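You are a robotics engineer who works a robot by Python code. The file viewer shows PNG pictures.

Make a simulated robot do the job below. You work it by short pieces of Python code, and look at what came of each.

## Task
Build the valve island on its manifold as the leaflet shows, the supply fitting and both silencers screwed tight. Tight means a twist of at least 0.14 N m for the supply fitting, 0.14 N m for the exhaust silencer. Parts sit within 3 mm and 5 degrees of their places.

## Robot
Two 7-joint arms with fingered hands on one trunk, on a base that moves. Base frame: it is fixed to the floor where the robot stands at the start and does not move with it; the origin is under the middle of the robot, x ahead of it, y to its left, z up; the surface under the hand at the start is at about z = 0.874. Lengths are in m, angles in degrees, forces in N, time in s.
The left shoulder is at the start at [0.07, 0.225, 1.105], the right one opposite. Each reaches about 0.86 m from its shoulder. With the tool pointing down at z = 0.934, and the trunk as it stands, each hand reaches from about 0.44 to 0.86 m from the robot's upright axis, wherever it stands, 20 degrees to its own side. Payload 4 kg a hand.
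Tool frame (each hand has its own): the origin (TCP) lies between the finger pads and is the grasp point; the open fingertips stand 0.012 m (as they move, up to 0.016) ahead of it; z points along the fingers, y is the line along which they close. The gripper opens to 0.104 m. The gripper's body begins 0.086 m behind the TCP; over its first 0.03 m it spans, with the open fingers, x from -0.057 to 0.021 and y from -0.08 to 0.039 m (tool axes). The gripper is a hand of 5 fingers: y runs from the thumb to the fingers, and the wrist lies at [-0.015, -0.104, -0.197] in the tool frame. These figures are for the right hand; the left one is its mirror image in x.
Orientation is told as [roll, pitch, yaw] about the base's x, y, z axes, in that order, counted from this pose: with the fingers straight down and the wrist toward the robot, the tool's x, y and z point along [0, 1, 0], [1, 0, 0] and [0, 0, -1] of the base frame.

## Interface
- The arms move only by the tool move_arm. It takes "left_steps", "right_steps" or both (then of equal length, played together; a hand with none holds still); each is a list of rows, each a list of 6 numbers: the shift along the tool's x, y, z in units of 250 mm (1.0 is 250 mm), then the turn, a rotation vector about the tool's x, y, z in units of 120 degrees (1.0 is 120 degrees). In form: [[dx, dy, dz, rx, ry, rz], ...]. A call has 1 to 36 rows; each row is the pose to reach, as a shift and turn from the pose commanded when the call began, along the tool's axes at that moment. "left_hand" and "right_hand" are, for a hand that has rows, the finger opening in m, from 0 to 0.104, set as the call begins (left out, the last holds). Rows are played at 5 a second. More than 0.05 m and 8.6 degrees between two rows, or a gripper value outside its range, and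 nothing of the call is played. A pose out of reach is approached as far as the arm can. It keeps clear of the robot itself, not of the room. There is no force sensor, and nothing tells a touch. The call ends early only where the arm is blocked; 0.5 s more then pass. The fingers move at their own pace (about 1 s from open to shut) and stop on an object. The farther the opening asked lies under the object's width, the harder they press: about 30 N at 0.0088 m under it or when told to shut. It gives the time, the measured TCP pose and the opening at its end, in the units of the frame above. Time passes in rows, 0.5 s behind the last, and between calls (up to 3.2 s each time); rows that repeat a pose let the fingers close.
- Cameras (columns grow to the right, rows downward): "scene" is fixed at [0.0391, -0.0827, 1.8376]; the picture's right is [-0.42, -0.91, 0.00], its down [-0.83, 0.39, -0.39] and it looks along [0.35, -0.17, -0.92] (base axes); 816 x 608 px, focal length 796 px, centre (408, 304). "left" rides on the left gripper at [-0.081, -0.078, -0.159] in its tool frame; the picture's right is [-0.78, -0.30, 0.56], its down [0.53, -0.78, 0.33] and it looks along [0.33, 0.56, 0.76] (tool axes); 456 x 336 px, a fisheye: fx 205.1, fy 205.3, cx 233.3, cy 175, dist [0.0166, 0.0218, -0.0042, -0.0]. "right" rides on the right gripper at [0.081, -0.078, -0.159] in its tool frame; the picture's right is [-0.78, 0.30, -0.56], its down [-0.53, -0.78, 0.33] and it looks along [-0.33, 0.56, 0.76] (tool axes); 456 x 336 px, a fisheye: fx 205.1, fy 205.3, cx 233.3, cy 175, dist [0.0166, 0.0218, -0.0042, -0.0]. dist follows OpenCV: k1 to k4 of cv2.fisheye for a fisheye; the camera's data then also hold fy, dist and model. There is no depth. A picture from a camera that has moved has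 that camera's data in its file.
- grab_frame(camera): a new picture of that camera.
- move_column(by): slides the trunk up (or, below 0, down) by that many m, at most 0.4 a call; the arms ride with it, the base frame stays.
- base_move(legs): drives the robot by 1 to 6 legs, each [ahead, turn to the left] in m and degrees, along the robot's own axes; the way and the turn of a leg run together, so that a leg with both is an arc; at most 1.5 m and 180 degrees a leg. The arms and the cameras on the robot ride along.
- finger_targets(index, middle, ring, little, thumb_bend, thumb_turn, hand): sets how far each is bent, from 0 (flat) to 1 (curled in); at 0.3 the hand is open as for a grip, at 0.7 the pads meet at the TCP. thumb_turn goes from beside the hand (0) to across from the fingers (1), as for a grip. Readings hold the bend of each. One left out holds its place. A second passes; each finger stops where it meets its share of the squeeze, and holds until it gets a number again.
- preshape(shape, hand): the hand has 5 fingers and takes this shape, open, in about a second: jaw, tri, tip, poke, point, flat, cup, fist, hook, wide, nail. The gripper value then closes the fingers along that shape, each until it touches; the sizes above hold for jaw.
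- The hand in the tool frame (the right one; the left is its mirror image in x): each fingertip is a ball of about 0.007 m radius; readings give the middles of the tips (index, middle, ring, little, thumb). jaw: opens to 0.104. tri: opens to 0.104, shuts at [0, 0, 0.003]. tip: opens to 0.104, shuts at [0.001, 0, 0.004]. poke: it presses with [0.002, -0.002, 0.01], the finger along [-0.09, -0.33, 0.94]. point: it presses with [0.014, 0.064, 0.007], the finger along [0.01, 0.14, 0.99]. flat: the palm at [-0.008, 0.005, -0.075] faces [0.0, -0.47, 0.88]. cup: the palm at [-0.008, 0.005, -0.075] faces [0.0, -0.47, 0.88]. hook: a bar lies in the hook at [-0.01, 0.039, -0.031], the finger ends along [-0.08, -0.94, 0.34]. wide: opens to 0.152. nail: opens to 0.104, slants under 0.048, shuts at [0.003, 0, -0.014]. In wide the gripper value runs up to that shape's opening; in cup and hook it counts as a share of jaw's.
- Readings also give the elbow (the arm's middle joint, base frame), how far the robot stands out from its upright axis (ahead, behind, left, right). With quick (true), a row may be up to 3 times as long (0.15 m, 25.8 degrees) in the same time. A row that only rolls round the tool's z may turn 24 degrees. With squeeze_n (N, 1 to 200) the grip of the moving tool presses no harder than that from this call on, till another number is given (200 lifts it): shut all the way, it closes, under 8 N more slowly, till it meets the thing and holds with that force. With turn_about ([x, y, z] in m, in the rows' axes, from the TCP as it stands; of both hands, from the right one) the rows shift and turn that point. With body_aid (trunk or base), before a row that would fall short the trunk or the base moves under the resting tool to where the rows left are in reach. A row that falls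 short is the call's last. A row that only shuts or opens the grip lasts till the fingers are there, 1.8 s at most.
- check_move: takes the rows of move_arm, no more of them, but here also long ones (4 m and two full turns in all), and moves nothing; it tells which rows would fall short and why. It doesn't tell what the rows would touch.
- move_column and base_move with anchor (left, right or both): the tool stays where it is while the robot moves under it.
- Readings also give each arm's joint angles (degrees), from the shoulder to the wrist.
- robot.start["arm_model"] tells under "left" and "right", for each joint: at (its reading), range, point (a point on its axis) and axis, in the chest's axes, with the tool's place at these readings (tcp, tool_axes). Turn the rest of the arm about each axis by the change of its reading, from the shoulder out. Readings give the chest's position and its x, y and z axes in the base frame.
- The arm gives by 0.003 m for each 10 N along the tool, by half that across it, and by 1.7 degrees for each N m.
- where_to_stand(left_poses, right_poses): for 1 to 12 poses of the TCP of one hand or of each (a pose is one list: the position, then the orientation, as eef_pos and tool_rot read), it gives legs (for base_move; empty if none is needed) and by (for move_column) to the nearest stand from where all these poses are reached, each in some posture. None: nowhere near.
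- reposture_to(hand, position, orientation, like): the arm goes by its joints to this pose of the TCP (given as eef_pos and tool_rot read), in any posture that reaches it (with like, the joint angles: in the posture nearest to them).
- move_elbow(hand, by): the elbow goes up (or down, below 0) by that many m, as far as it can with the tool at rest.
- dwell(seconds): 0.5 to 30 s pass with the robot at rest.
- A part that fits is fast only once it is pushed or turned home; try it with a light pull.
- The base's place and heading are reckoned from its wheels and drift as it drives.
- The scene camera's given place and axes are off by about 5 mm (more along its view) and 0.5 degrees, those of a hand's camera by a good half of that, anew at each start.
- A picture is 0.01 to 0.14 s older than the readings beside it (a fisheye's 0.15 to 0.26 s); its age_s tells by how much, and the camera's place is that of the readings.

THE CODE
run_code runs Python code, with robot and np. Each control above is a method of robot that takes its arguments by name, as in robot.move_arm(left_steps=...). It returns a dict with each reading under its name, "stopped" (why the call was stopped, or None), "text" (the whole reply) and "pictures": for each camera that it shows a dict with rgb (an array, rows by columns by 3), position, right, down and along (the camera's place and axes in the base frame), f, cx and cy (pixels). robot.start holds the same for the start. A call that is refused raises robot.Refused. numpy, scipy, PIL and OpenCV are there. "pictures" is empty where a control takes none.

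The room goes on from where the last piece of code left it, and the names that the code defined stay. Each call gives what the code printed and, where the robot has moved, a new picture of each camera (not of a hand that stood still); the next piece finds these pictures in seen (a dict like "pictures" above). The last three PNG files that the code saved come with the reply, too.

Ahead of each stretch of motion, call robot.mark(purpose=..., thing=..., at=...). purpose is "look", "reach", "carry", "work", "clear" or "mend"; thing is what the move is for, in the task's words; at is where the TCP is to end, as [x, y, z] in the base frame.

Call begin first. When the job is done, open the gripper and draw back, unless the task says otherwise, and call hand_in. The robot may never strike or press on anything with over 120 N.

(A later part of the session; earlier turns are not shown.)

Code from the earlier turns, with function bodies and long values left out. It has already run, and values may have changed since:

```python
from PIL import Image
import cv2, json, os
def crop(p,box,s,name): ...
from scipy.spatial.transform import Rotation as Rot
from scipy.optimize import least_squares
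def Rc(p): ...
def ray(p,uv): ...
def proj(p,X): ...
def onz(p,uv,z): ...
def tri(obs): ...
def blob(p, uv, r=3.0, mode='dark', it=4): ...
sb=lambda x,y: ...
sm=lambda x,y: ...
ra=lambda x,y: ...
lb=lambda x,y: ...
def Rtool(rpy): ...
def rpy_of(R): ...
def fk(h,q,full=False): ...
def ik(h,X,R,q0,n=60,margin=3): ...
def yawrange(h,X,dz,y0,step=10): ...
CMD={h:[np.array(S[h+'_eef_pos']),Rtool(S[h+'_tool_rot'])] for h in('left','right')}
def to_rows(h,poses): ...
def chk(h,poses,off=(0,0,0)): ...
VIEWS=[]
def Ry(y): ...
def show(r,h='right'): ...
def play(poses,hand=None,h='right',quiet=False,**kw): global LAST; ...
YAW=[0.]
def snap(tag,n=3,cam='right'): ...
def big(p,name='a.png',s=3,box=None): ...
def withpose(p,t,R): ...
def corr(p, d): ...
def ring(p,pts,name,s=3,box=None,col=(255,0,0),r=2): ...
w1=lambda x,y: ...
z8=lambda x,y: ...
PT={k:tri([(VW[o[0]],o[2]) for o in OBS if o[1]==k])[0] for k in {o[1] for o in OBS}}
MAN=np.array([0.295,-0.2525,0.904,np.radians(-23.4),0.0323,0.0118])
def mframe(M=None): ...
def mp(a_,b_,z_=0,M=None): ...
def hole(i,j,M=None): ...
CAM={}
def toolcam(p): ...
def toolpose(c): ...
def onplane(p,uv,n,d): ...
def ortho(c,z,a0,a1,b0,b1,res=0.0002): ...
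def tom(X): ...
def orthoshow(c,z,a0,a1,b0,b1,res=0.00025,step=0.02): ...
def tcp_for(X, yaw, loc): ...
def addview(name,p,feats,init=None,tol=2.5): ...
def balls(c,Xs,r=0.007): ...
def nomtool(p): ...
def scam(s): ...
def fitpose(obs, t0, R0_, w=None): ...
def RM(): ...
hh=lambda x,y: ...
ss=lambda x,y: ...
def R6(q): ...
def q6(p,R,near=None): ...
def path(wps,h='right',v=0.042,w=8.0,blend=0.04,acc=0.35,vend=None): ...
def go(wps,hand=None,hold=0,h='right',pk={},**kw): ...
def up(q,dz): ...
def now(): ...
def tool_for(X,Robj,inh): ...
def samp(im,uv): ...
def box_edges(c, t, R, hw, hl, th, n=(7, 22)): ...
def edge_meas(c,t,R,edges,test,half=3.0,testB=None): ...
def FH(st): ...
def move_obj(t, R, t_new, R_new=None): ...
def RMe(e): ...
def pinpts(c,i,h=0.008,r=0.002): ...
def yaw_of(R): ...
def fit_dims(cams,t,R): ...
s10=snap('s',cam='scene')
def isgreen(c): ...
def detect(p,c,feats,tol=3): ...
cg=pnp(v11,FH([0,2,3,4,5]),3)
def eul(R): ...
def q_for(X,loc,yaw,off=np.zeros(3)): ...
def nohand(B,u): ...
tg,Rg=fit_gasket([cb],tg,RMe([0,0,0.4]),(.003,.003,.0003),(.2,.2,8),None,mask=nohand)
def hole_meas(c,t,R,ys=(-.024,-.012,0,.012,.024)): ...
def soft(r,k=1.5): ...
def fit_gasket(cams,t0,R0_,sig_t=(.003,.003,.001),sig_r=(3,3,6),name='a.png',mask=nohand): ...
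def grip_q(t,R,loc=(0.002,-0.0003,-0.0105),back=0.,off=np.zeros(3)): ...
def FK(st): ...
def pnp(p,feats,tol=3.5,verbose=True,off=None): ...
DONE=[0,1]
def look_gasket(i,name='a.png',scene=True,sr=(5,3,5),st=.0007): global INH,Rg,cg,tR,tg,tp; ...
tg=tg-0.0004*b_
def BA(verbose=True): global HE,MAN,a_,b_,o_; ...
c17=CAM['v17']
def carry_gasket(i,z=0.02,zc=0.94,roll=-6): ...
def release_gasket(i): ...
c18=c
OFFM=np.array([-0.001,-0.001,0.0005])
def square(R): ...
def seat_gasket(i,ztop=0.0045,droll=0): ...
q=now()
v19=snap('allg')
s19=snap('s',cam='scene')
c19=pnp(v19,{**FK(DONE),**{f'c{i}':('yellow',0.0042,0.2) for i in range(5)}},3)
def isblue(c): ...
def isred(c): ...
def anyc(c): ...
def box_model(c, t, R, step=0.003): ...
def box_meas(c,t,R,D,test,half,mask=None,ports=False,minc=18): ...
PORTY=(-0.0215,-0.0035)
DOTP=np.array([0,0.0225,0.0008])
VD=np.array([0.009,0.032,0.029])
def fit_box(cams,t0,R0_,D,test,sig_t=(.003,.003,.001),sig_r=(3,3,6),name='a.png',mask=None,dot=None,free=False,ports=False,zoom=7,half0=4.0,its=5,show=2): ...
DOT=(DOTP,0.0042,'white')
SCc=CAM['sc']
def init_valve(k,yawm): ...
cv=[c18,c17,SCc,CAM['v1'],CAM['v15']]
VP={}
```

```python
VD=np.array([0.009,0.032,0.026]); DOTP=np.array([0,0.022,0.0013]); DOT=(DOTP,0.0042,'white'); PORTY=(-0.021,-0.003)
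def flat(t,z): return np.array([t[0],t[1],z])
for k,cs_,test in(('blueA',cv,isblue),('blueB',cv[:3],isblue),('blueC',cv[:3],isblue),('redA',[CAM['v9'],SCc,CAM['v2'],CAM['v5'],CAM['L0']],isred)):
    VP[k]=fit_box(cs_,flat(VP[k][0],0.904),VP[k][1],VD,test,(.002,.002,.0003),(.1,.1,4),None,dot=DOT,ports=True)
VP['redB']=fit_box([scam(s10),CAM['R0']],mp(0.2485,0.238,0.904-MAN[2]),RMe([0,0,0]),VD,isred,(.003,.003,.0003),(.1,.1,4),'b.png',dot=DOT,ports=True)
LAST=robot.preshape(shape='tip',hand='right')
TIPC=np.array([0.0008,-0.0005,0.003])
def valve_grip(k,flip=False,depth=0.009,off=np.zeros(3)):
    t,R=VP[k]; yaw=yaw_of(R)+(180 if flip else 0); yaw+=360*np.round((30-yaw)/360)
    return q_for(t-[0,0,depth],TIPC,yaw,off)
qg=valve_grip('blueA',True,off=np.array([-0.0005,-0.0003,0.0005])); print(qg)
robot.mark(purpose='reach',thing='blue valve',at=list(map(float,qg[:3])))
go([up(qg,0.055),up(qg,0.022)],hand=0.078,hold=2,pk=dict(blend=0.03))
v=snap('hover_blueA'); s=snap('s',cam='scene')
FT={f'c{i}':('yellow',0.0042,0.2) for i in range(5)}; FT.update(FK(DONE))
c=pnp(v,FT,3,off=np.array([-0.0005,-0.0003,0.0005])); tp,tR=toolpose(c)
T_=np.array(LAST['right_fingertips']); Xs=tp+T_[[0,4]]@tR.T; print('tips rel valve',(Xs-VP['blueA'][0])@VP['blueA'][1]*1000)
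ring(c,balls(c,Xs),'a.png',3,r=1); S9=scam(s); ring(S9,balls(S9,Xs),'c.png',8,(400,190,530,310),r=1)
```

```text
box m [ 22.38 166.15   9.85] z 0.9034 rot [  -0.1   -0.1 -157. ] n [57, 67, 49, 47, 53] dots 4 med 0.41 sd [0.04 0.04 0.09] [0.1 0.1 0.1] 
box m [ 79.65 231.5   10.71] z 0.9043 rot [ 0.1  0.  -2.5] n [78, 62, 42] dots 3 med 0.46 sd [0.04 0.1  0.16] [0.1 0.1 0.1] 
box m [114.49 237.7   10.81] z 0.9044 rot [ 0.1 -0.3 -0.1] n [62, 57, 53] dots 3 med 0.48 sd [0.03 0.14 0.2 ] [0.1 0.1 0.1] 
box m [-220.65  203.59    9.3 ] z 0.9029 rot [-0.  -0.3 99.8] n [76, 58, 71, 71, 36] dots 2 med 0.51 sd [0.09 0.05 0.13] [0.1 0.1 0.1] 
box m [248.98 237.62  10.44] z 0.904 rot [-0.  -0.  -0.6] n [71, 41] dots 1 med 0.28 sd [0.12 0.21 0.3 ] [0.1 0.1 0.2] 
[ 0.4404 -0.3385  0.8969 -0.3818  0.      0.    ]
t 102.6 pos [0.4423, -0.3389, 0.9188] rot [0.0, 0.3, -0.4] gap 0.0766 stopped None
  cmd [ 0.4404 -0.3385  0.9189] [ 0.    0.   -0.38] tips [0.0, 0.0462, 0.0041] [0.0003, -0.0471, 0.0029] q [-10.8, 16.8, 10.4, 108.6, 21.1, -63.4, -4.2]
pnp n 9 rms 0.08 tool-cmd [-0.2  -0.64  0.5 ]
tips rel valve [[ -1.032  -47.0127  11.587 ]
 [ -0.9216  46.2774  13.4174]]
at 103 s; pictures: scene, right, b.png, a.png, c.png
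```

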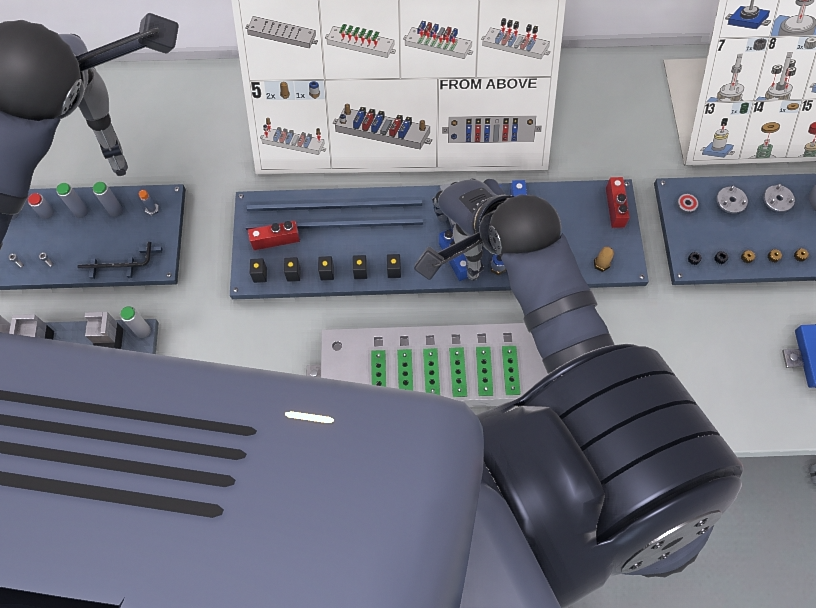

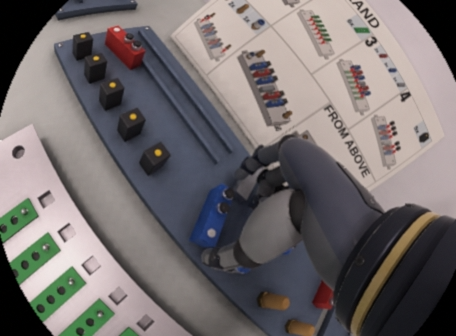

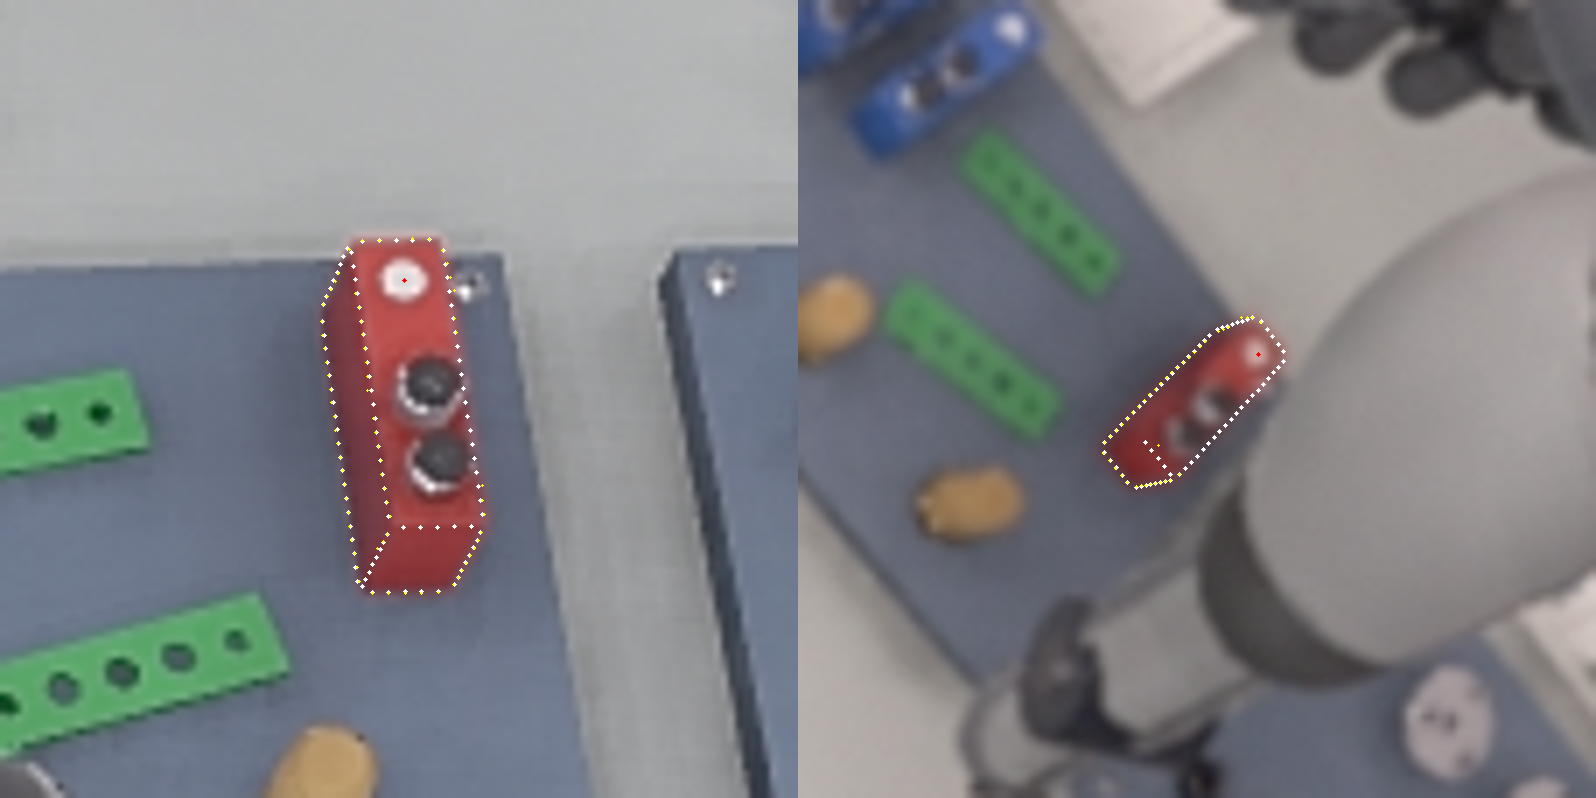

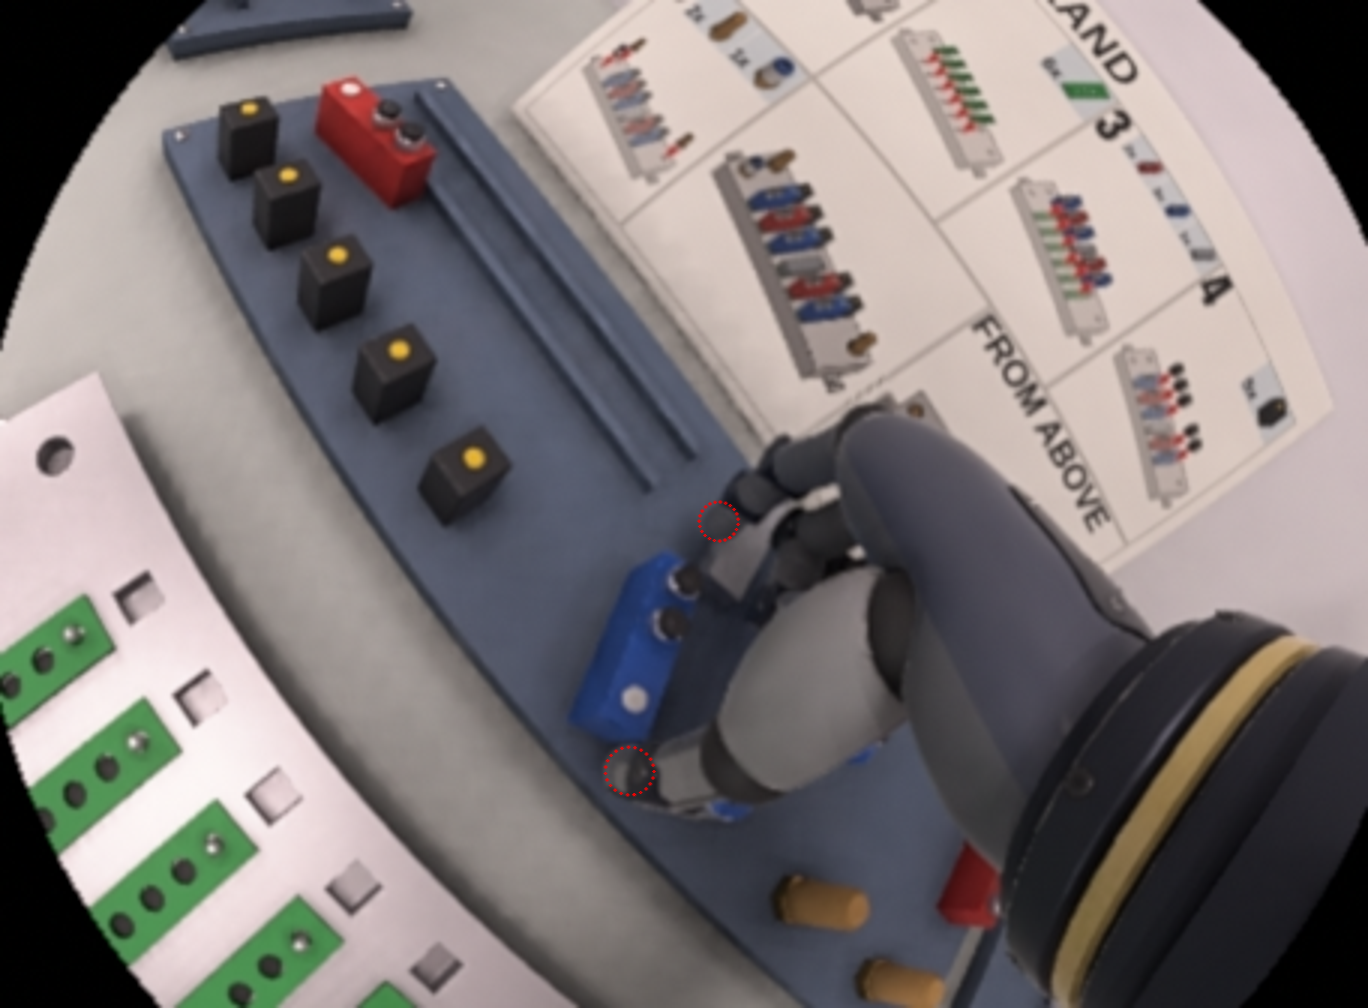

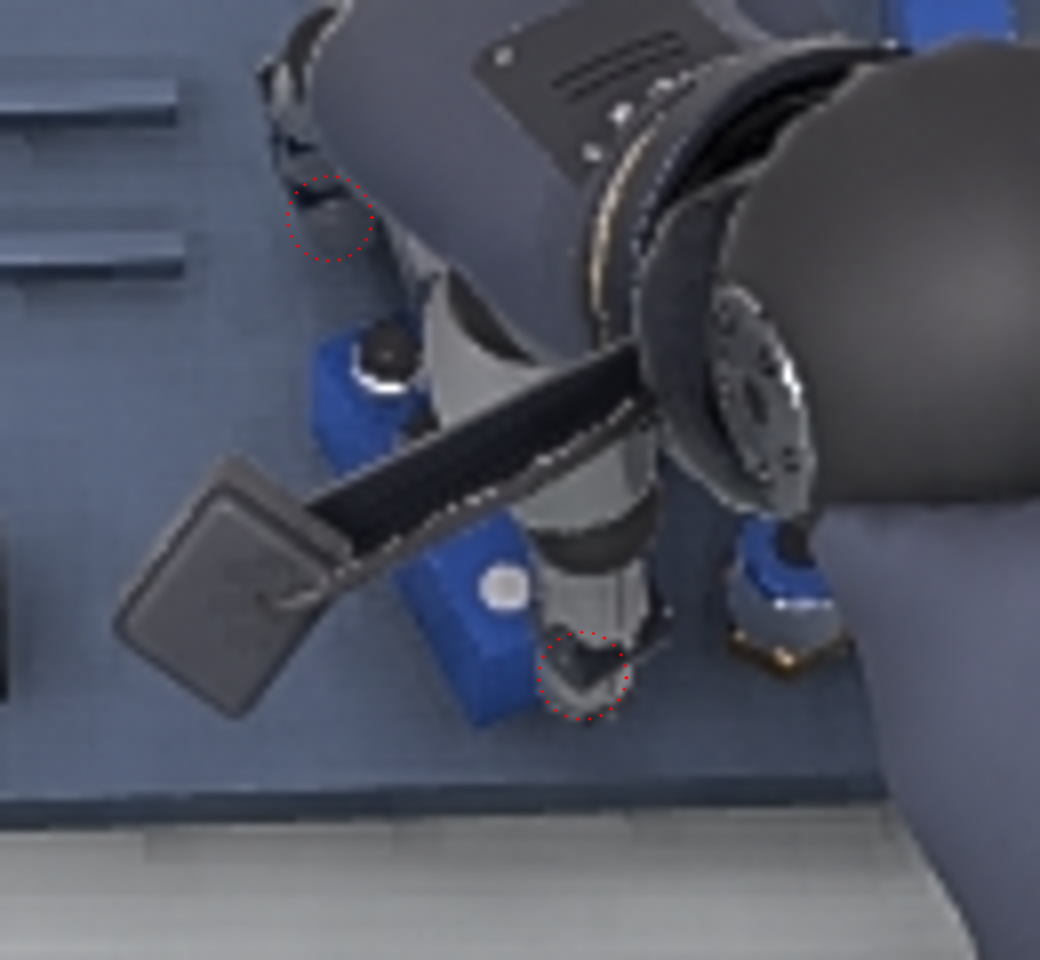

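```python
q=now(); q[:3]+=CMD['right'][1]@[0.0009,0,0.0215]
go([q],pk=dict(v=0.012))
r=play([tuple(CMD['right'])],hand=0.0,squeeze_n=14)
v=snap('closed'); s=snap('s',cam='scene')
c=pnp(v,FT,3,off=np.array([-0.0003,-0.0006,0.0005])); tp,tR=toolpose(c)
HM=np.array([(236,250),(239,228),(250,208),(268,192),(290,184),(330,184),(330,290),(236,290)],np.int32)
def handmask(c,u): return c.get('model') is not None and cv2.pointPolygonTest(HM,(float(u[0]),float(u[1])),True)>-1
t,R=fit_box([c,scam(s)],VP['blueA'][0],VP['blueA'][1],VD,isblue,(.002,.002,.0004),(1,2,3),'a.png',dot=DOT,ports=True,mask=handmask)
INH=(tR.T@(t-tp),tR.T@R); print(INH[0]*1000,np.degrees(Rot.from_matrix(INH[1]@Rot.from_euler('x',180,degrees=True).as_matrix()).as_rotvec()))
big(v,'b.png',8,(170,150,290,280))
```

```text
t 103.6 pos [0.441, -0.3381, 0.897] rot [0.1, 0.3, -0.4] gap 0.0766 stopped None
  cmd [ 0.4404 -0.3376  0.8974] [ 0.    0.   -0.38] tips [0.0, 0.0462, 0.0041] [0.0003, -0.0471, 0.0029] q [-11.1, 16.2, 9.6, 105.2, 20.6, -59.6, -5.1]
t 105.1 pos [0.4411, -0.338, 0.8973] rot [0.1, 0.3, -0.4] gap 0.0581 stopped None
  cmd [ 0.4404 -0.3376  0.8974] [ 0.    0.   -0.38] tips [-0.0002, 0.0341, 0.0039] [-0.0004, -0.039, 0.0028] q [-11.1, 16.1, 9.7, 105.2, 20.6, -59.6, -5.0]
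pnp n 7 rms 0.11 tool-cmd [-0.01 -0.09  0.56]
box m [ 22.59 165.37   9.57] z 0.9031 rot [   0.4   -0.8 -156.8] n [45, 16] dots 1 med 0.26 sd [0.15 0.23 0.36] [0.3 0.4 0.2] 
[-0.2023 -1.8135 -5.1555] [0.2104 0.8835 0.0298]
at 105 s; pictures: scene, right, a.png, b.png
```

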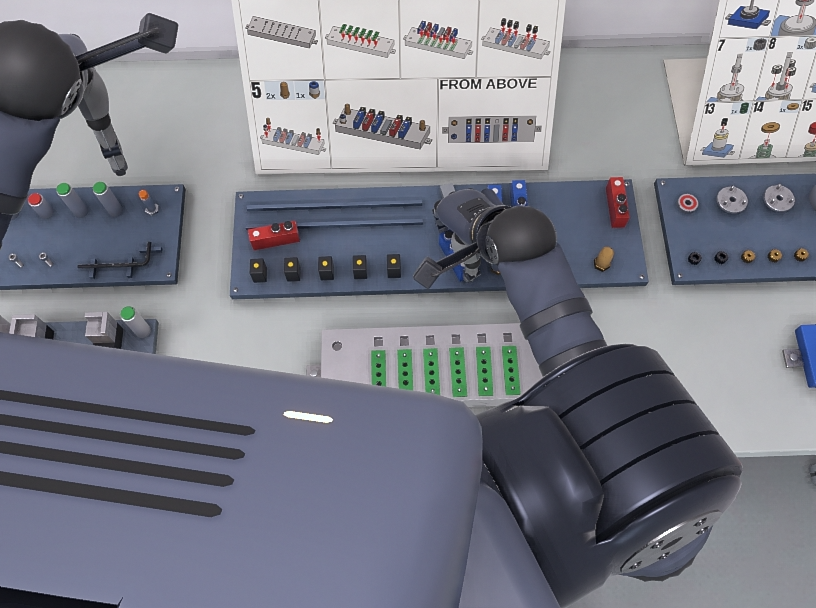

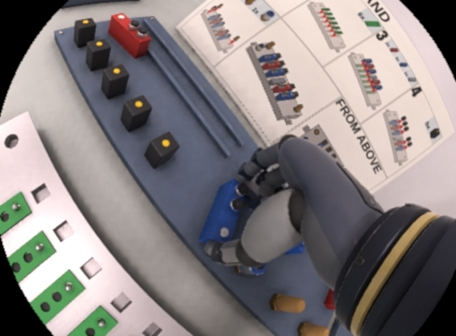

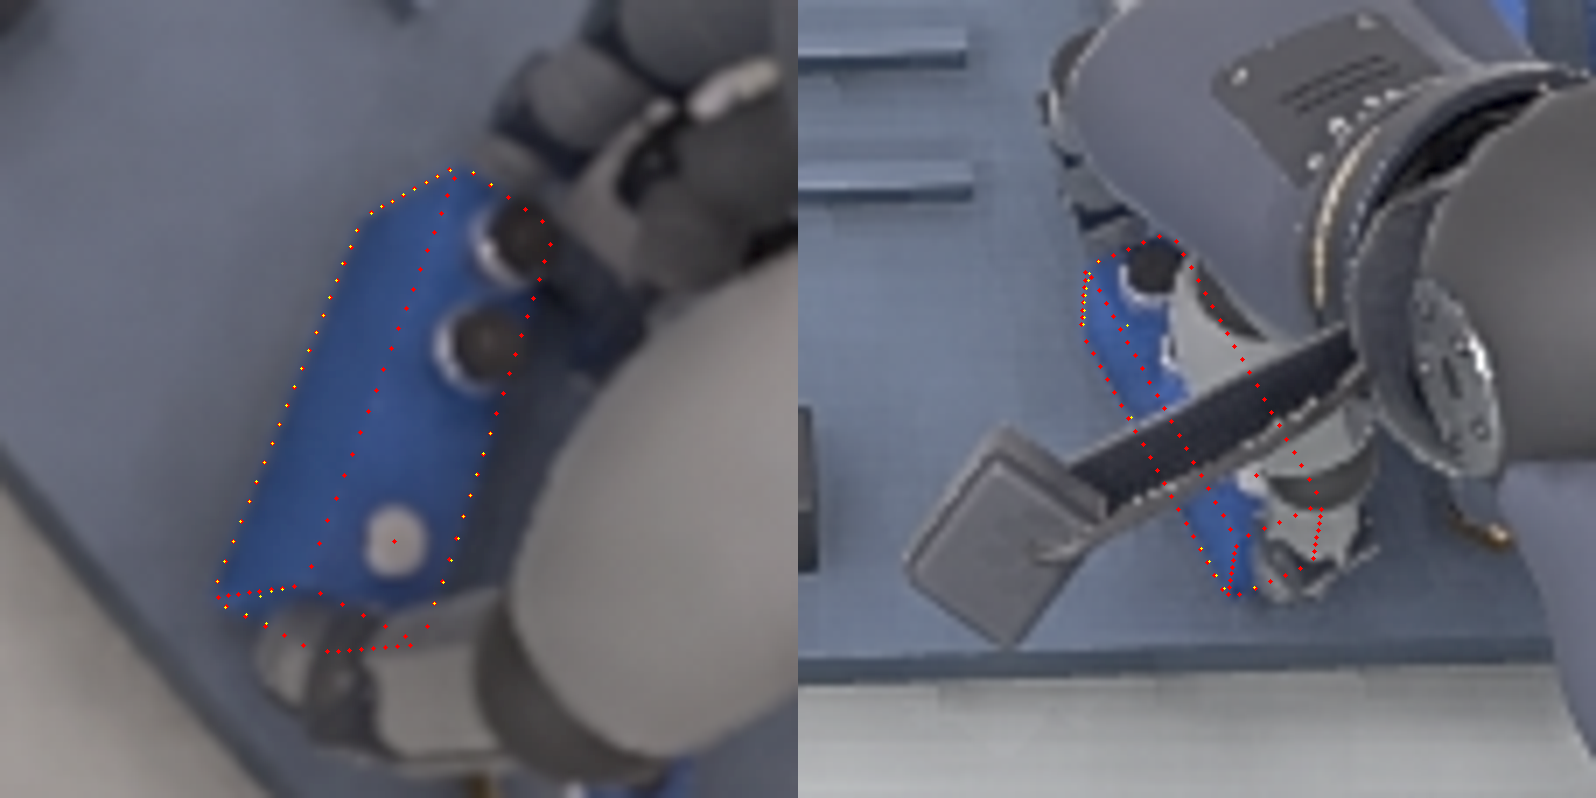

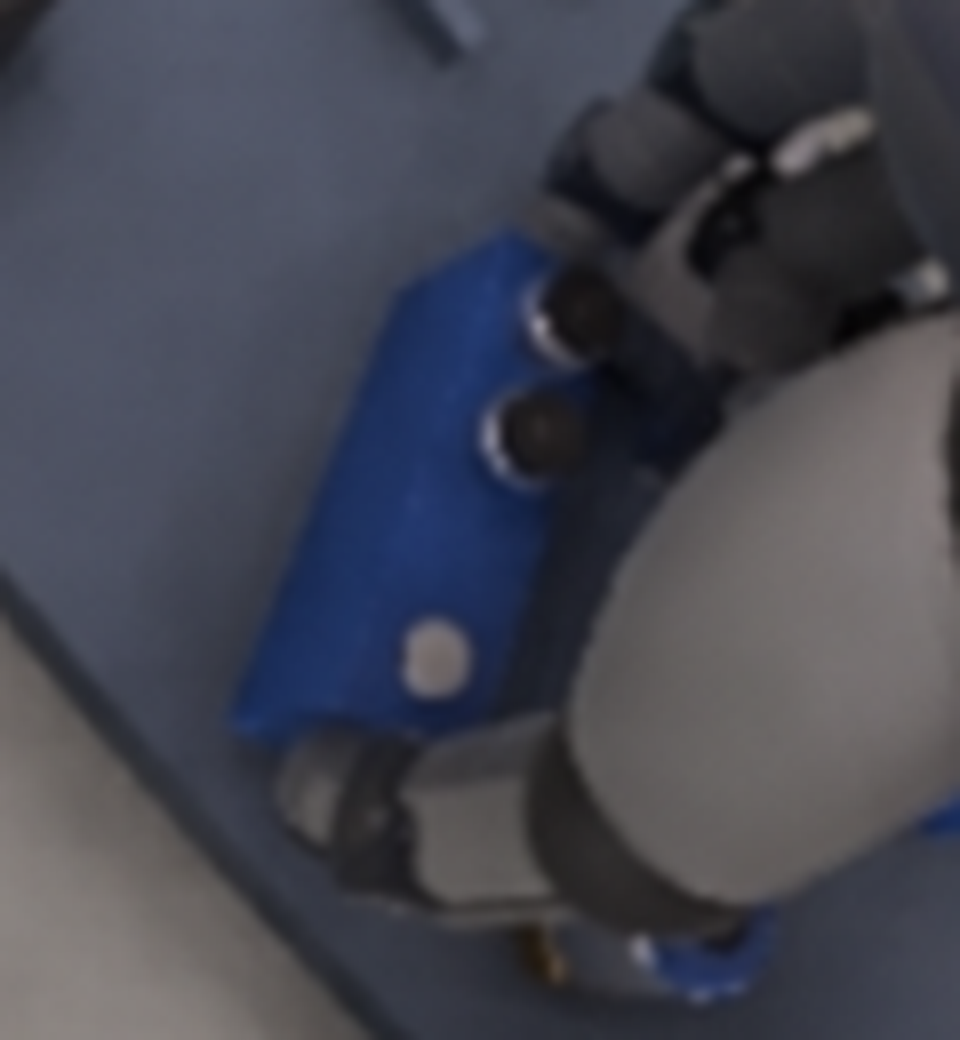

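```python
SEAT=0.0028+0.026
def carry_part(X,zc,R=None,near=None,thing='valve',v=0.04,drop=0.012,test=True):
    qT=tool_for(X-OFFM,RM() if R is None else R,INH)
    if near is not None: qT[3]+=360*np.round((near-qT[3])/360)
    q=now(); q0=q.copy(); q0[2]=zc; q1=qT.copy(); q1[2]=max(zc,qT[2]+0.01)
    Q=path([q0,q1,qT],v=v,w=8.3,acc=0.3,vend=0.25,blend=0.02); Q=np.vstack([Q,Q[-1],Q[-1]]); print(len(Q),'rows',qT)
    if test:
        tx=robot.check_move(right_steps=to_rows('right',[(x[:3],R6(x)) for x in Q[:36]]))['text']
        assert tx.startswith('every row'),tx
    robot.mark(purpose='carry',thing=thing,at=list(map(float,qT[:3]-[0,0,drop])))
    for i in range(0,len(Q),36): play([(x[:3],R6(x)) for x in Q[i:i+36]])
    YAW[0]=qT[3]
OFFM=np.array([-0.001,-0.0008,0.0004])
carry_part(hole(0,1)+[0,0,SEAT+0.013],0.945,near=157,thing='blue valve')
FREE=[0,1,2,3,4,5]
def look_valve(i,test,name='a.png',D=VD,dot=DOT,sr=(2,5,3),st=0.0007,scene=True,ports=True):
    global INH,tp,tR,cg,tg,Rg,sg_
    v=snap('m'); F=FK([k for k in FREE if k!=i]); F.update({f'c{k}':('yellow',0.0042,0.25) for k in COILS}); F.update(EXTRA); cg=pnp(v,F,3); tp,tR=toolpose(cg)
    sg_=scam(snap('s',cam='scene')); cams=[cg]+([sg_] if scene else [])
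    tg,Rg=fit_box(cams,tp+tR@INH[0],tR@INH[1],D,test,(.002,.002,st),sr,name,dot=dot,ports=ports,mask=handmask)
    old=INH; INH=(tR.T@(tg-tp),tR.T@Rg); bot=tg+Rg@[0,0,-D[2]]
    print('bottom err',((tom(bot)-tom(hole(i,1)))*1000).round(2),'inh',(INH[0]*1000).round(2),'turned in hand',np.degrees(Rot.from_matrix(INH[1]@old[1].T).as_rotvec()).round(1))
COILS=[0,1,2,3,4]; EXTRA={}
look_valve(0,isblue); big(cg,'b.png',3)
```

```text
25 rows [  0.3279  -0.1743   0.9298 156.6055   0.8944  -0.1579]
t 110.3 pos [0.3281, -0.1754, 0.9306] rot [-0.9, -0.2, 156.6] gap 0.0573 stopped None
  cmd [ 0.3279 -0.1743  0.9298] [ -0.88  -0.21 156.61] tips [0.0003, 0.0352, 0.004] [0.0006, -0.0381, 0.003] q [25.2, 37.0, -50.2, 98.5, 77.5, -100.9, -110.0]
pnp n 15 rms 0.08 tool-cmd [-1.05 -1.82  0.37]
box m [-80.24   1.76  41.49] z 0.9351 rot [ 0.7 -3.8 -0.3] n [19, 0] dots 0 med 0.27 sd [0.37 0.89 0.67] [1.8 1.5 1. ] 
bottom err [ 3.99  2.05 15.55] inh [ 1.11 -3.23 -4.89] turned in hand [0.5 3.9 0.5]
at 110 s; pictures: scene, right, a.png, b.png
```

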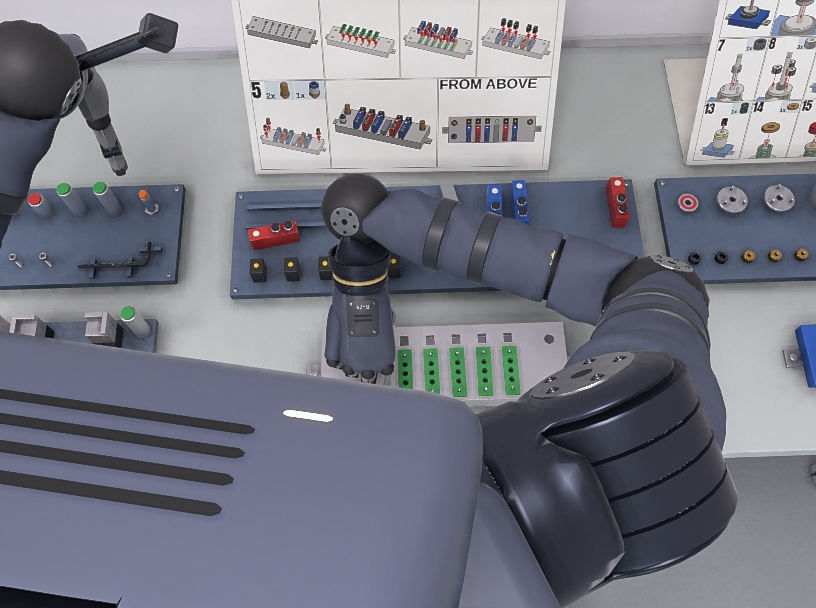

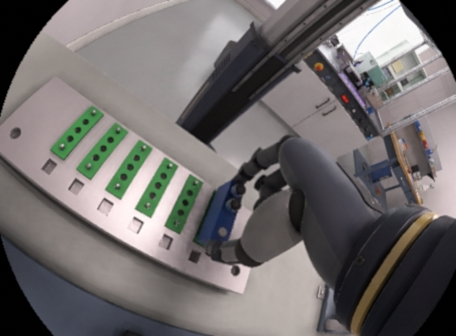

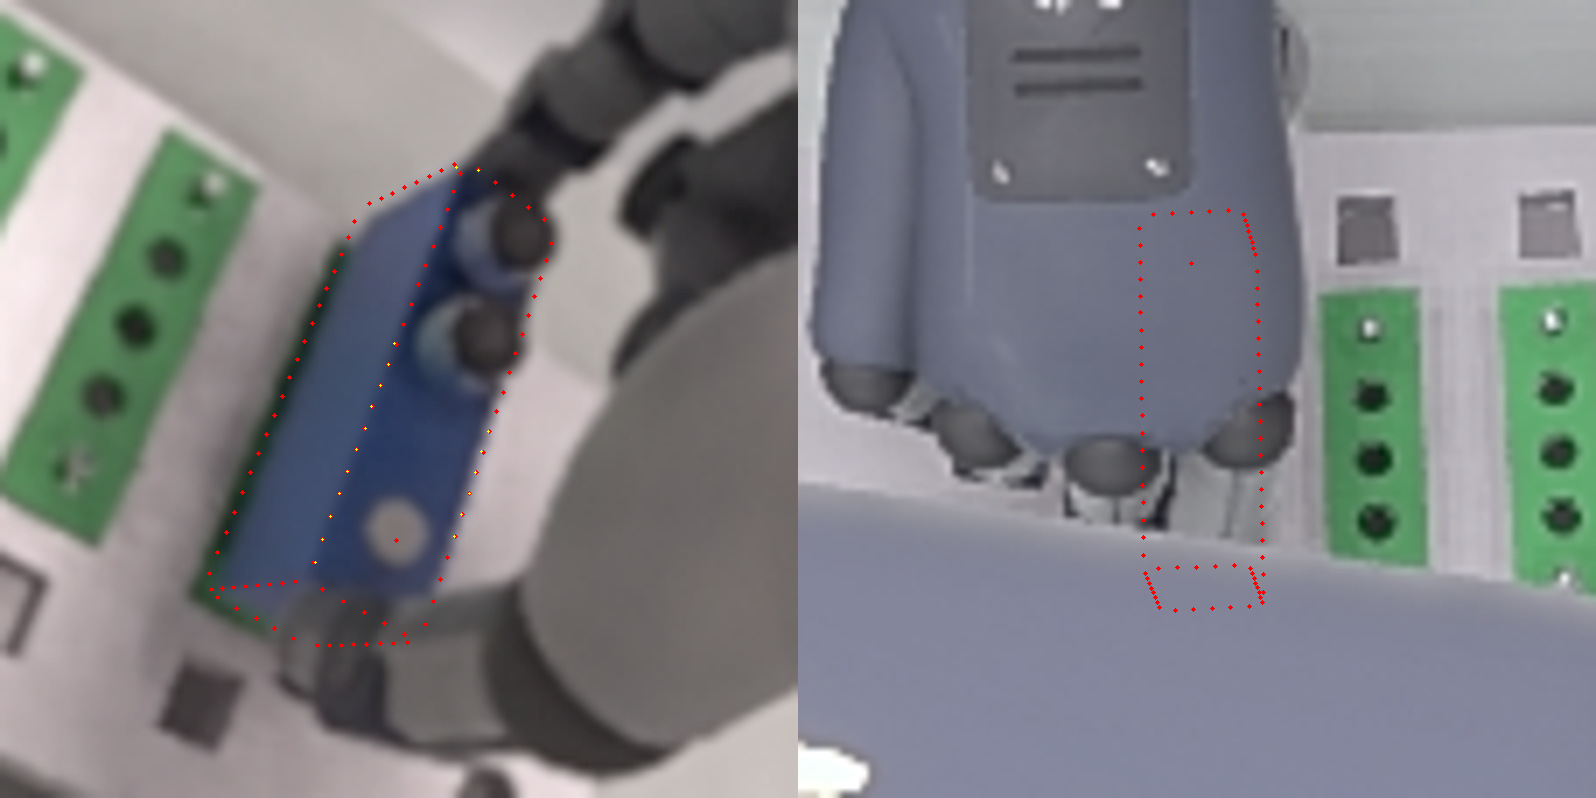

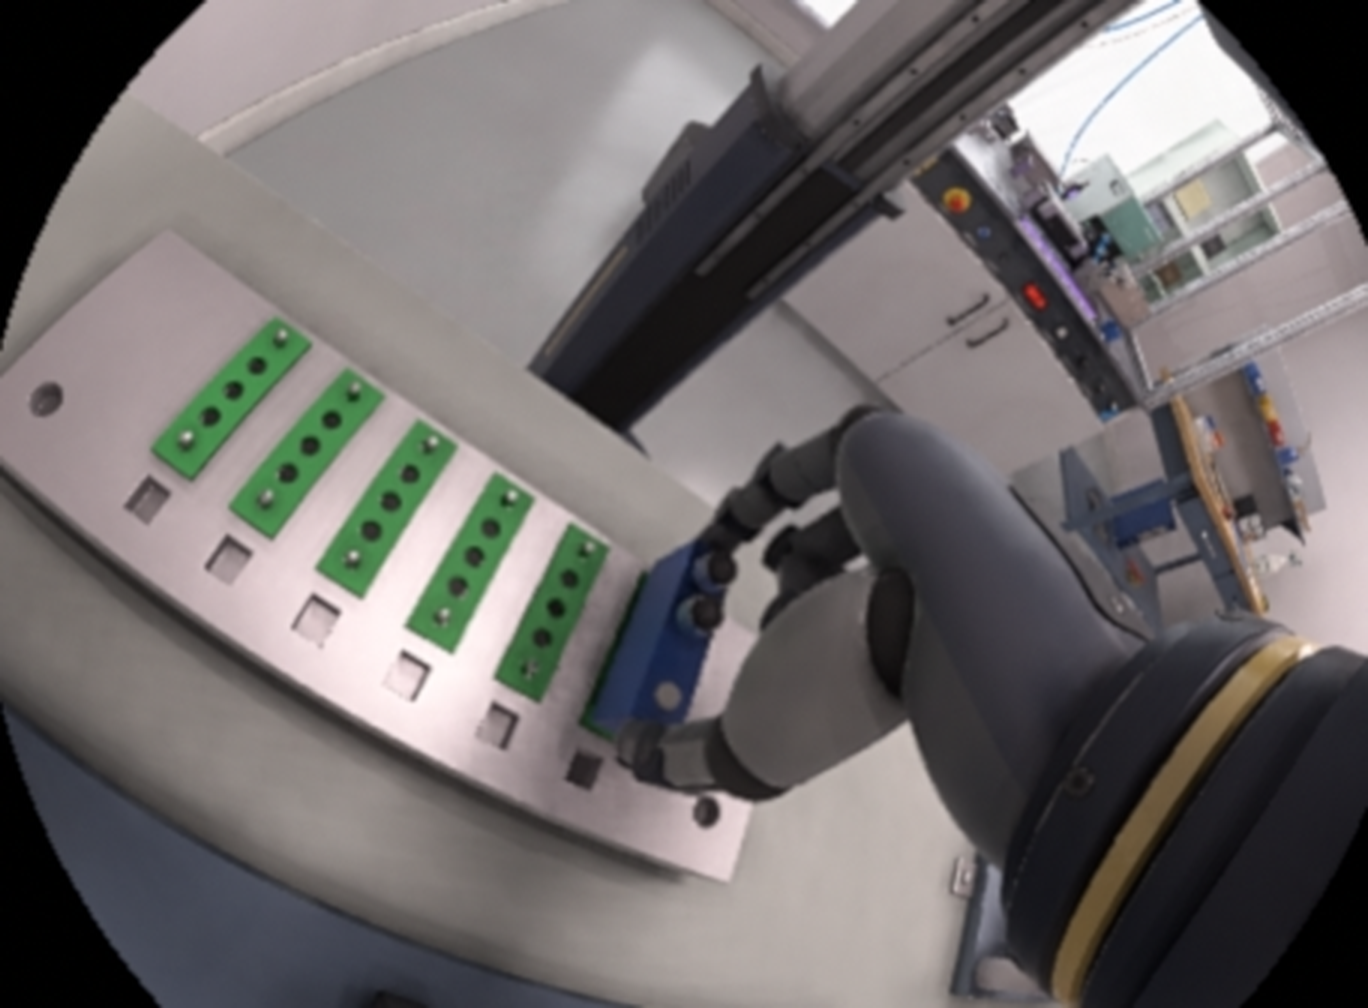

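```python
def isblue2(c): return (c[...,2]>1.35*c[...,0])&(c[...,2]>1.2*c[...,1])&(c[...,2]>30)
def isred2(c): return (c[...,0]>1.45*c[...,1])&(c[...,0]>1.45*c[...,2])&(c[...,0]>30)
import inspect
_fb=fit_box
def blobok(ce,rg,test): return ce.min()>1.4*np.median(rg.min(1)) and test(rg).mean()>0.8
def fit_box(cams,t0,R0_,D,test,sig_t=(.003,.003,.001),sig_r=(3,3,6),name='a.png',mask=None,dot=None,free=False,ports=False,zoom=7,half0=3.5,its=5,show=2):
    t,R,D0=t0.copy(),R0_.copy(),np.array(D,float); D=D0.copy(); Rm=RM(); nc=len(cams); x=np.zeros(12+nc)
    for it in range(its):
        hf=half0 if it<2 else 2.4
        E=[(c,)+box_meas(c,t,R,D,test,hf,mask,ports) for c in cams]; Dt=[]
        if dot is not None:
            for c in cams:
                X=t+R@(dot[0]+x[9:12]); u=proj(c,X); rr=dot[1]*c['f']/np.linalg.norm(X-c['position'])+1.3
                if not(8<u[0]<c['rgb'].shape[1]-8 and 8<u[1]<c['rgb'].shape[0]-8) or (mask is not None and mask(c,u)): continue
                u2=blob(c,u,rr,dot[2],6); im=c['rgb'].astype(float); an=np.linspace(0,6.28,16); ce=samp(im,u2[None])[0]; rg=samp(im,u2+(rr+.3)*np.c_[np.cos(an),np.sin(an)])
                ok=blobok(ce,rg,test) if dot[2]=='white' else ce[0]+ce[1]-2*ce[2]>50
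                if ok and np.linalg.norm(u2-u)<5: Dt.append((c,u2))
        def pose(x): return t0+Rm@x[:3],Rot.from_rotvec(Rm@x[3:6]).as_matrix()@R0_,D0+x[6:9]
        def f(x):
            tt,RR,DD=pose(x); res=[x[:3]/sig_t,x[3:6]/np.radians(sig_r),x[6:12]/(0.002 if free else 1e-5),x[12:]/0.2]
            for k,(c,M,_) in enumerate(E):
                if M: res.append(soft((((proj(c,tt+(np.array([m[0] for m in M])*DD)@RR.T)-np.array([m[2] for m in M]))*np.array([m[1] for m in M])).sum(1)+x[12+k]*np.array([m[3]=='sil' for m in M]))/0.35,3 if it<1 else 1.5))
            for c,u in Dt: res.append(soft((proj(c,tt+RR@(dot[0]+x[9:12]))-u)/0.2,5))
            return np.concatenate(res)
        r=least_squares(f,x,x_scale=[1e-3]*3+[1e-2]*3+[1e-3 if free else 1e-5]*6+[.3]*nc); x=r.x; t,R,D=pose(x)
    sd=np.sqrt(np.diag(np.linalg.inv(r.jac.T@r.jac)))
    print('box m',(tom(t)*1000).round(2),'z',t[2].round(4),'rot',eul(R).round(1),'n',[len(e[1]) for e in E],'dots',len(Dt),'med',np.median(np.abs(r.fun[12+nc:])).round(2),'sd',(sd[:3]*1000).round(2),np.degrees(sd[3:6]).round(1),('D',(D*1000).round(2),'dot',((dot[0]+x[9:12])*1000).round(2) if dot else None,x[12:].round(2)) if free else '')
    if name:
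        ims=[]
        for c,M,ALL in E[:show]:
            u=proj(c,t+R@[0,0,-D[2]/3]); W,Hh=800//zoom,800//zoom; box=(int(u[0]-W/2),int(u[1]-Hh/2),int(u[0]-W/2)+W,int(u[1]-Hh/2)+Hh); s=zoom
            im=np.array(Image.fromarray(c['rgb']).crop(box).resize((W*s,Hh*s),Image.BICUBIC)); im=(255*(im/255.)**0.75).astype(np.uint8)
            pt=lambda uv,col,r=1:cv2.circle(im,(int((uv[0]-box[0])*s),int((uv[1]-box[1])*s)),r,col,-1)
            for u in ALL: pt(u,(255,255,255) if test in(isred,isred2) else (255,0,0),2)
            for m in M: pt(m[2],(255,255,0),1)
            if dot is not None: pt(proj(c,t+R@dot[0]),(255,0,0),2)
            ims.append(im)
        Image.fromarray(np.hstack(ims)).save(name)
    return t,R
INH=(np.array([-0.0002,-0.0018,-0.0053]),Rot.from_euler('x',180,degrees=True).as_matrix())
look_valve(0,isblue2,scene=False)
```

```text
pnp n 15 rms 0.08 tool-cmd [-1.05 -1.82  0.37]
box m [-80.37   0.94  41.38] z 0.9349 rot [ 2.7 -1.6 -1.4] n [36] dots 1 med 0.33 sd [0.32 0.33 0.64] [0.7 0.7 0.4] 
bottom err [ 2.88  2.13 15.42] inh [ 0.98 -2.4  -4.78] turned in hand [2.7 2.6 1.5]
at 110 s; pictures: a.png
```

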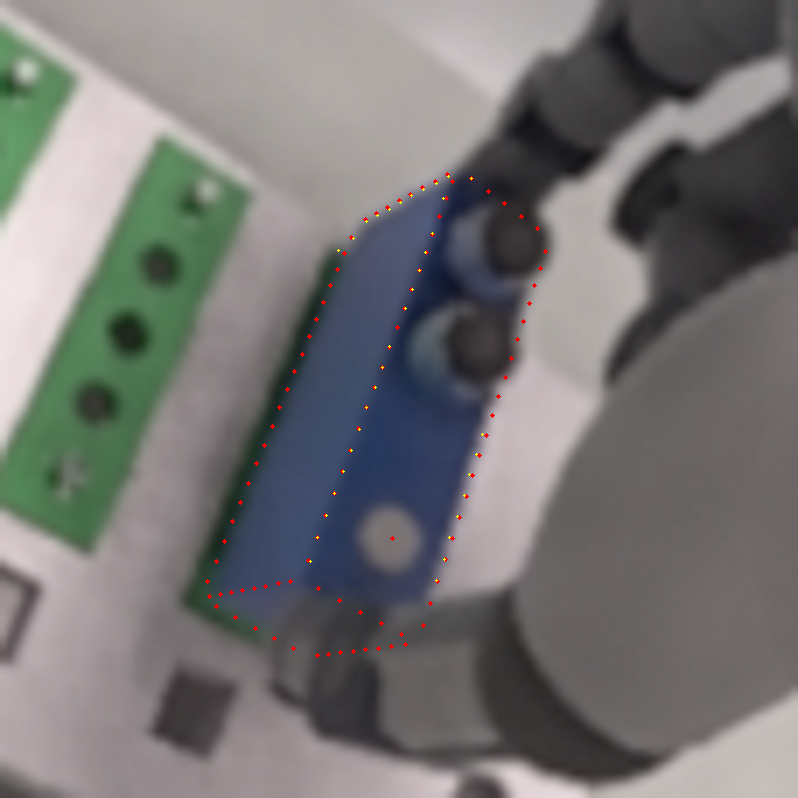

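```python
def pair(ps,box,s,name,g=0.7,pts=None):
    ims=[]
    for k,p in enumerate(ps):
        im=np.array(Image.fromarray(p['rgb']).crop(box).resize(((box[2]-box[0])*s,(box[3]-box[1])*s),Image.BICUBIC)); im=(255*(im/255.)**g).astype(np.uint8)
        if pts is not None:
            for uv in pts: cv2.circle(im,(int((uv[0]-box[0])*s),int((uv[1]-box[1])*s)),1,(255,0,0),-1)
        ims.append(im)
    Image.fromarray(np.hstack(ims)).save(name)
vclosed=[p for p in VIEWS if p['tag']=='closed'][-1]
tcm=toolcam(vclosed); In0=(np.array([-0.0002,-0.0018,-0.0052]),Rot.from_euler('x',180,degrees=True).as_matrix())
pts=[proj(tcm,In0[0]+In0[1]@(U*VD)) for U,_,_,_ in box_model(tcm,*In0)(VD)]+[proj(tcm,In0[0]+In0[1]@DOTP)]
pair([vclosed,cg],(190,172,255,252),12,'a.png',pts=pts)
for p in(vclosed,cg): print(blob(p,proj(tcm,In0[0]+In0[1]@DOTP),6,'white'))
```

```text
[224.3165 232.245 ]
[222.9191 231.9163]
at 110 s; pictures: a.png
```

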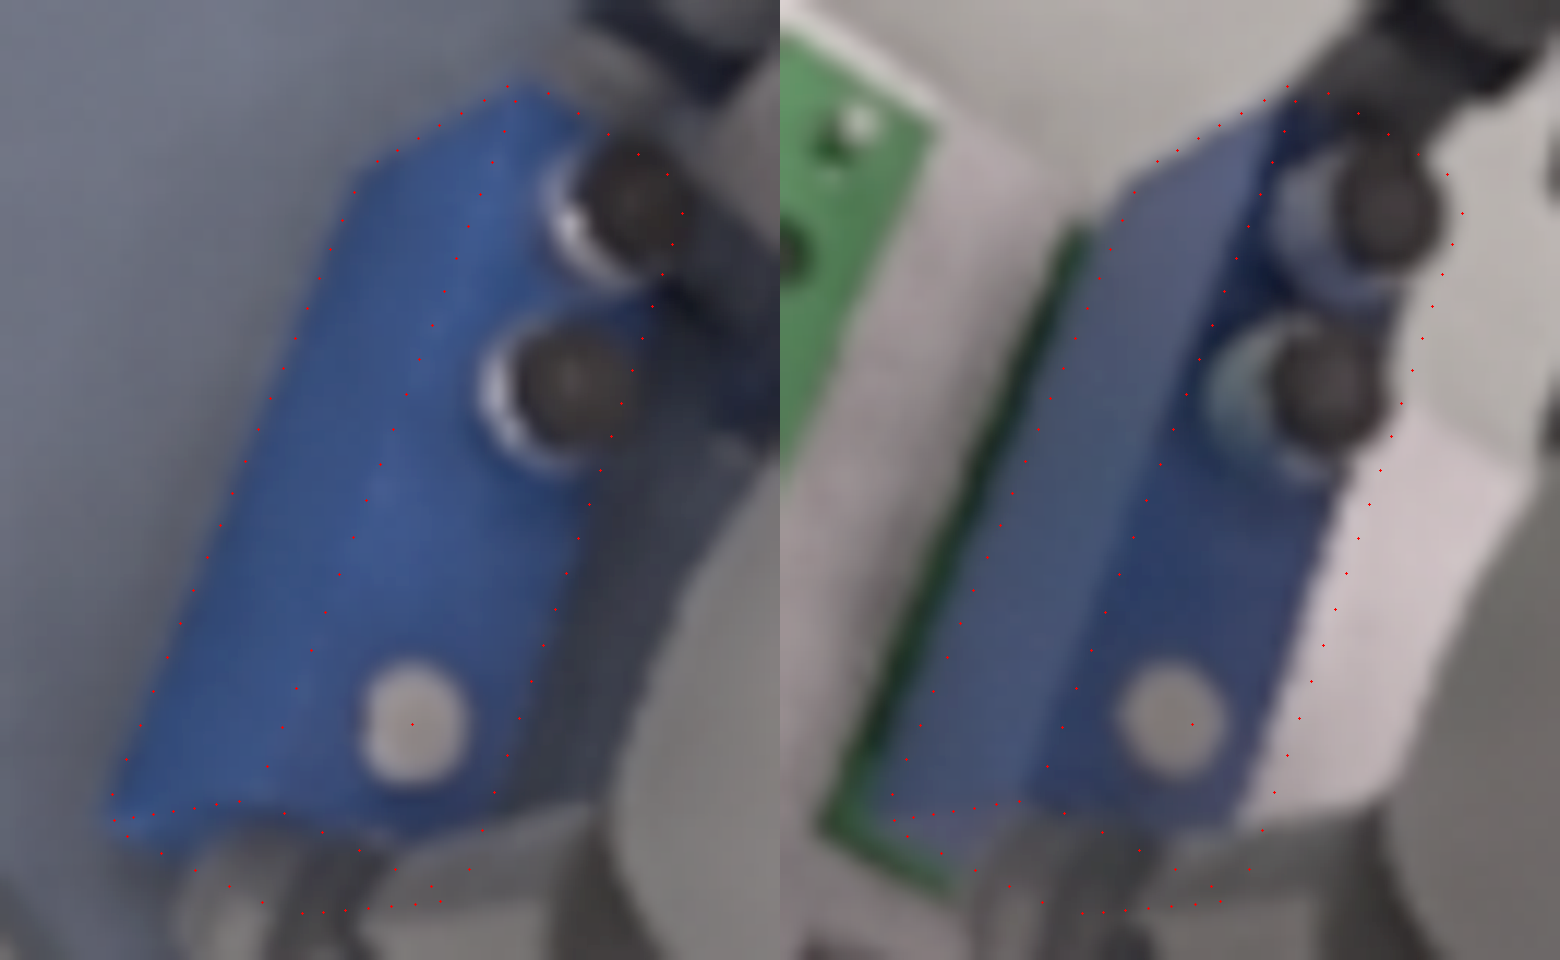

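```python
def box_meas(c,t,R,D,test,half,mask=None,ports=False,minc=14):
    im=c['rgb'].astype(float); M=[]; ALL=[]
    pc=[t+R@np.array([0,y,z]) for y in PORTY for z in(0.002,0.007)] if ports else []
    pu=[(proj(c,X),0.0072*c['f']/np.linalg.norm(X-c['position'])+1.2) for X in pc]
    for U,Tn,N,kind in box_model(c,t,R)(D):
        P=U*D; u=proj(c,t+R@P); ALL.append(u)
        if not(4<u[0]<im.shape[1]-4 and 4<u[1]<im.shape[0]-4): continue
        if any(np.linalg.norm(u-q)<r for q,r in pu): continue
        if mask is not None and mask(c,u): continue
        d=proj(c,t+R@(P+Tn*1e-3))-u
        if np.linalg.norm(d)<0.15*c['f']*1e-3/np.linalg.norm(t-c['position']): continue
        d/=np.linalg.norm(d); n=np.array([d[1],-d[0]])
        if n@(proj(c,t+R@(P+N*1e-3))-u)<0: n=-n
        for hf in(half,1.9):
            s_=np.linspace(-hf,hf,25); I=np.mean([samp(im,u+k*d+s_[:,None]*n) for k in(-.7,0,.7)],0)
            F=I[:2].mean(0);B=I[-2:].mean(0)
            if not test(F) or np.linalg.norm(F-B)<minc: continue
            if test is not anyc and (test(B)!=(kind=='crease')): continue
            al=(I-B)@(F-B)/((F-B)@(F-B)); off=np.linalg.norm(I-B-al[:,None]*(F-B),axis=1).max()/np.linalg.norm(F-B)
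            if al.max()>1.15 or al.min()<-0.15 or off>0.25: continue
            g=-np.gradient(al); k=np.argmax(g)
            if k<3 or k>21: continue
            e=-hf+np.clip(al,0,1).mean()*2*hf
            M.append((U,n,u+e*n,kind)); break
    return M,ALL
tp,tR=toolpose(cg)
for st,sr,dz in(((.002,.002,.003),(4,5,3),0),((.0007,.0015,.001),(1.2,2.5,.7),0.0005)):
    I0=(np.array([0.0002,-0.0016,-0.0052+dz]),In0[1])
    tg,Rg=fit_box([cg],tp+tR@I0[0],tR@I0[1],VD,isblue2,st,sr,'a.png',dot=DOT,ports=True,mask=handmask,its=7)
    INH=(tR.T@(tg-tp),tR.T@Rg); print('bottom',(tom(tg+Rg@[0,0,-VD[2]])-tom(hole(0,1)))*1000,INH[0]*1000)
```

```text
box m [-81.46  -0.02  39.13] z 0.9327 rot [ 1.4 -0.4 -0.4] n [59] dots 1 med 0.27 sd [0.54 0.44 1.14] [0.5 0.3 0.3] 
bottom [ 1.2164  0.6161 13.1417] [-0.071  -1.4561 -2.512 ]
box m [-80.95   0.42  40.23] z 0.9338 rot [ 1.5 -0.5 -0.6] n [54] dots 1 med 0.3 sd [0.33 0.3  0.69] [0.4 0.3 0.2] 
bottom [ 1.7619  1.1101 14.2368] [ 0.4144 -1.8858 -3.6139]
at 110 s; pictures: a.png
```

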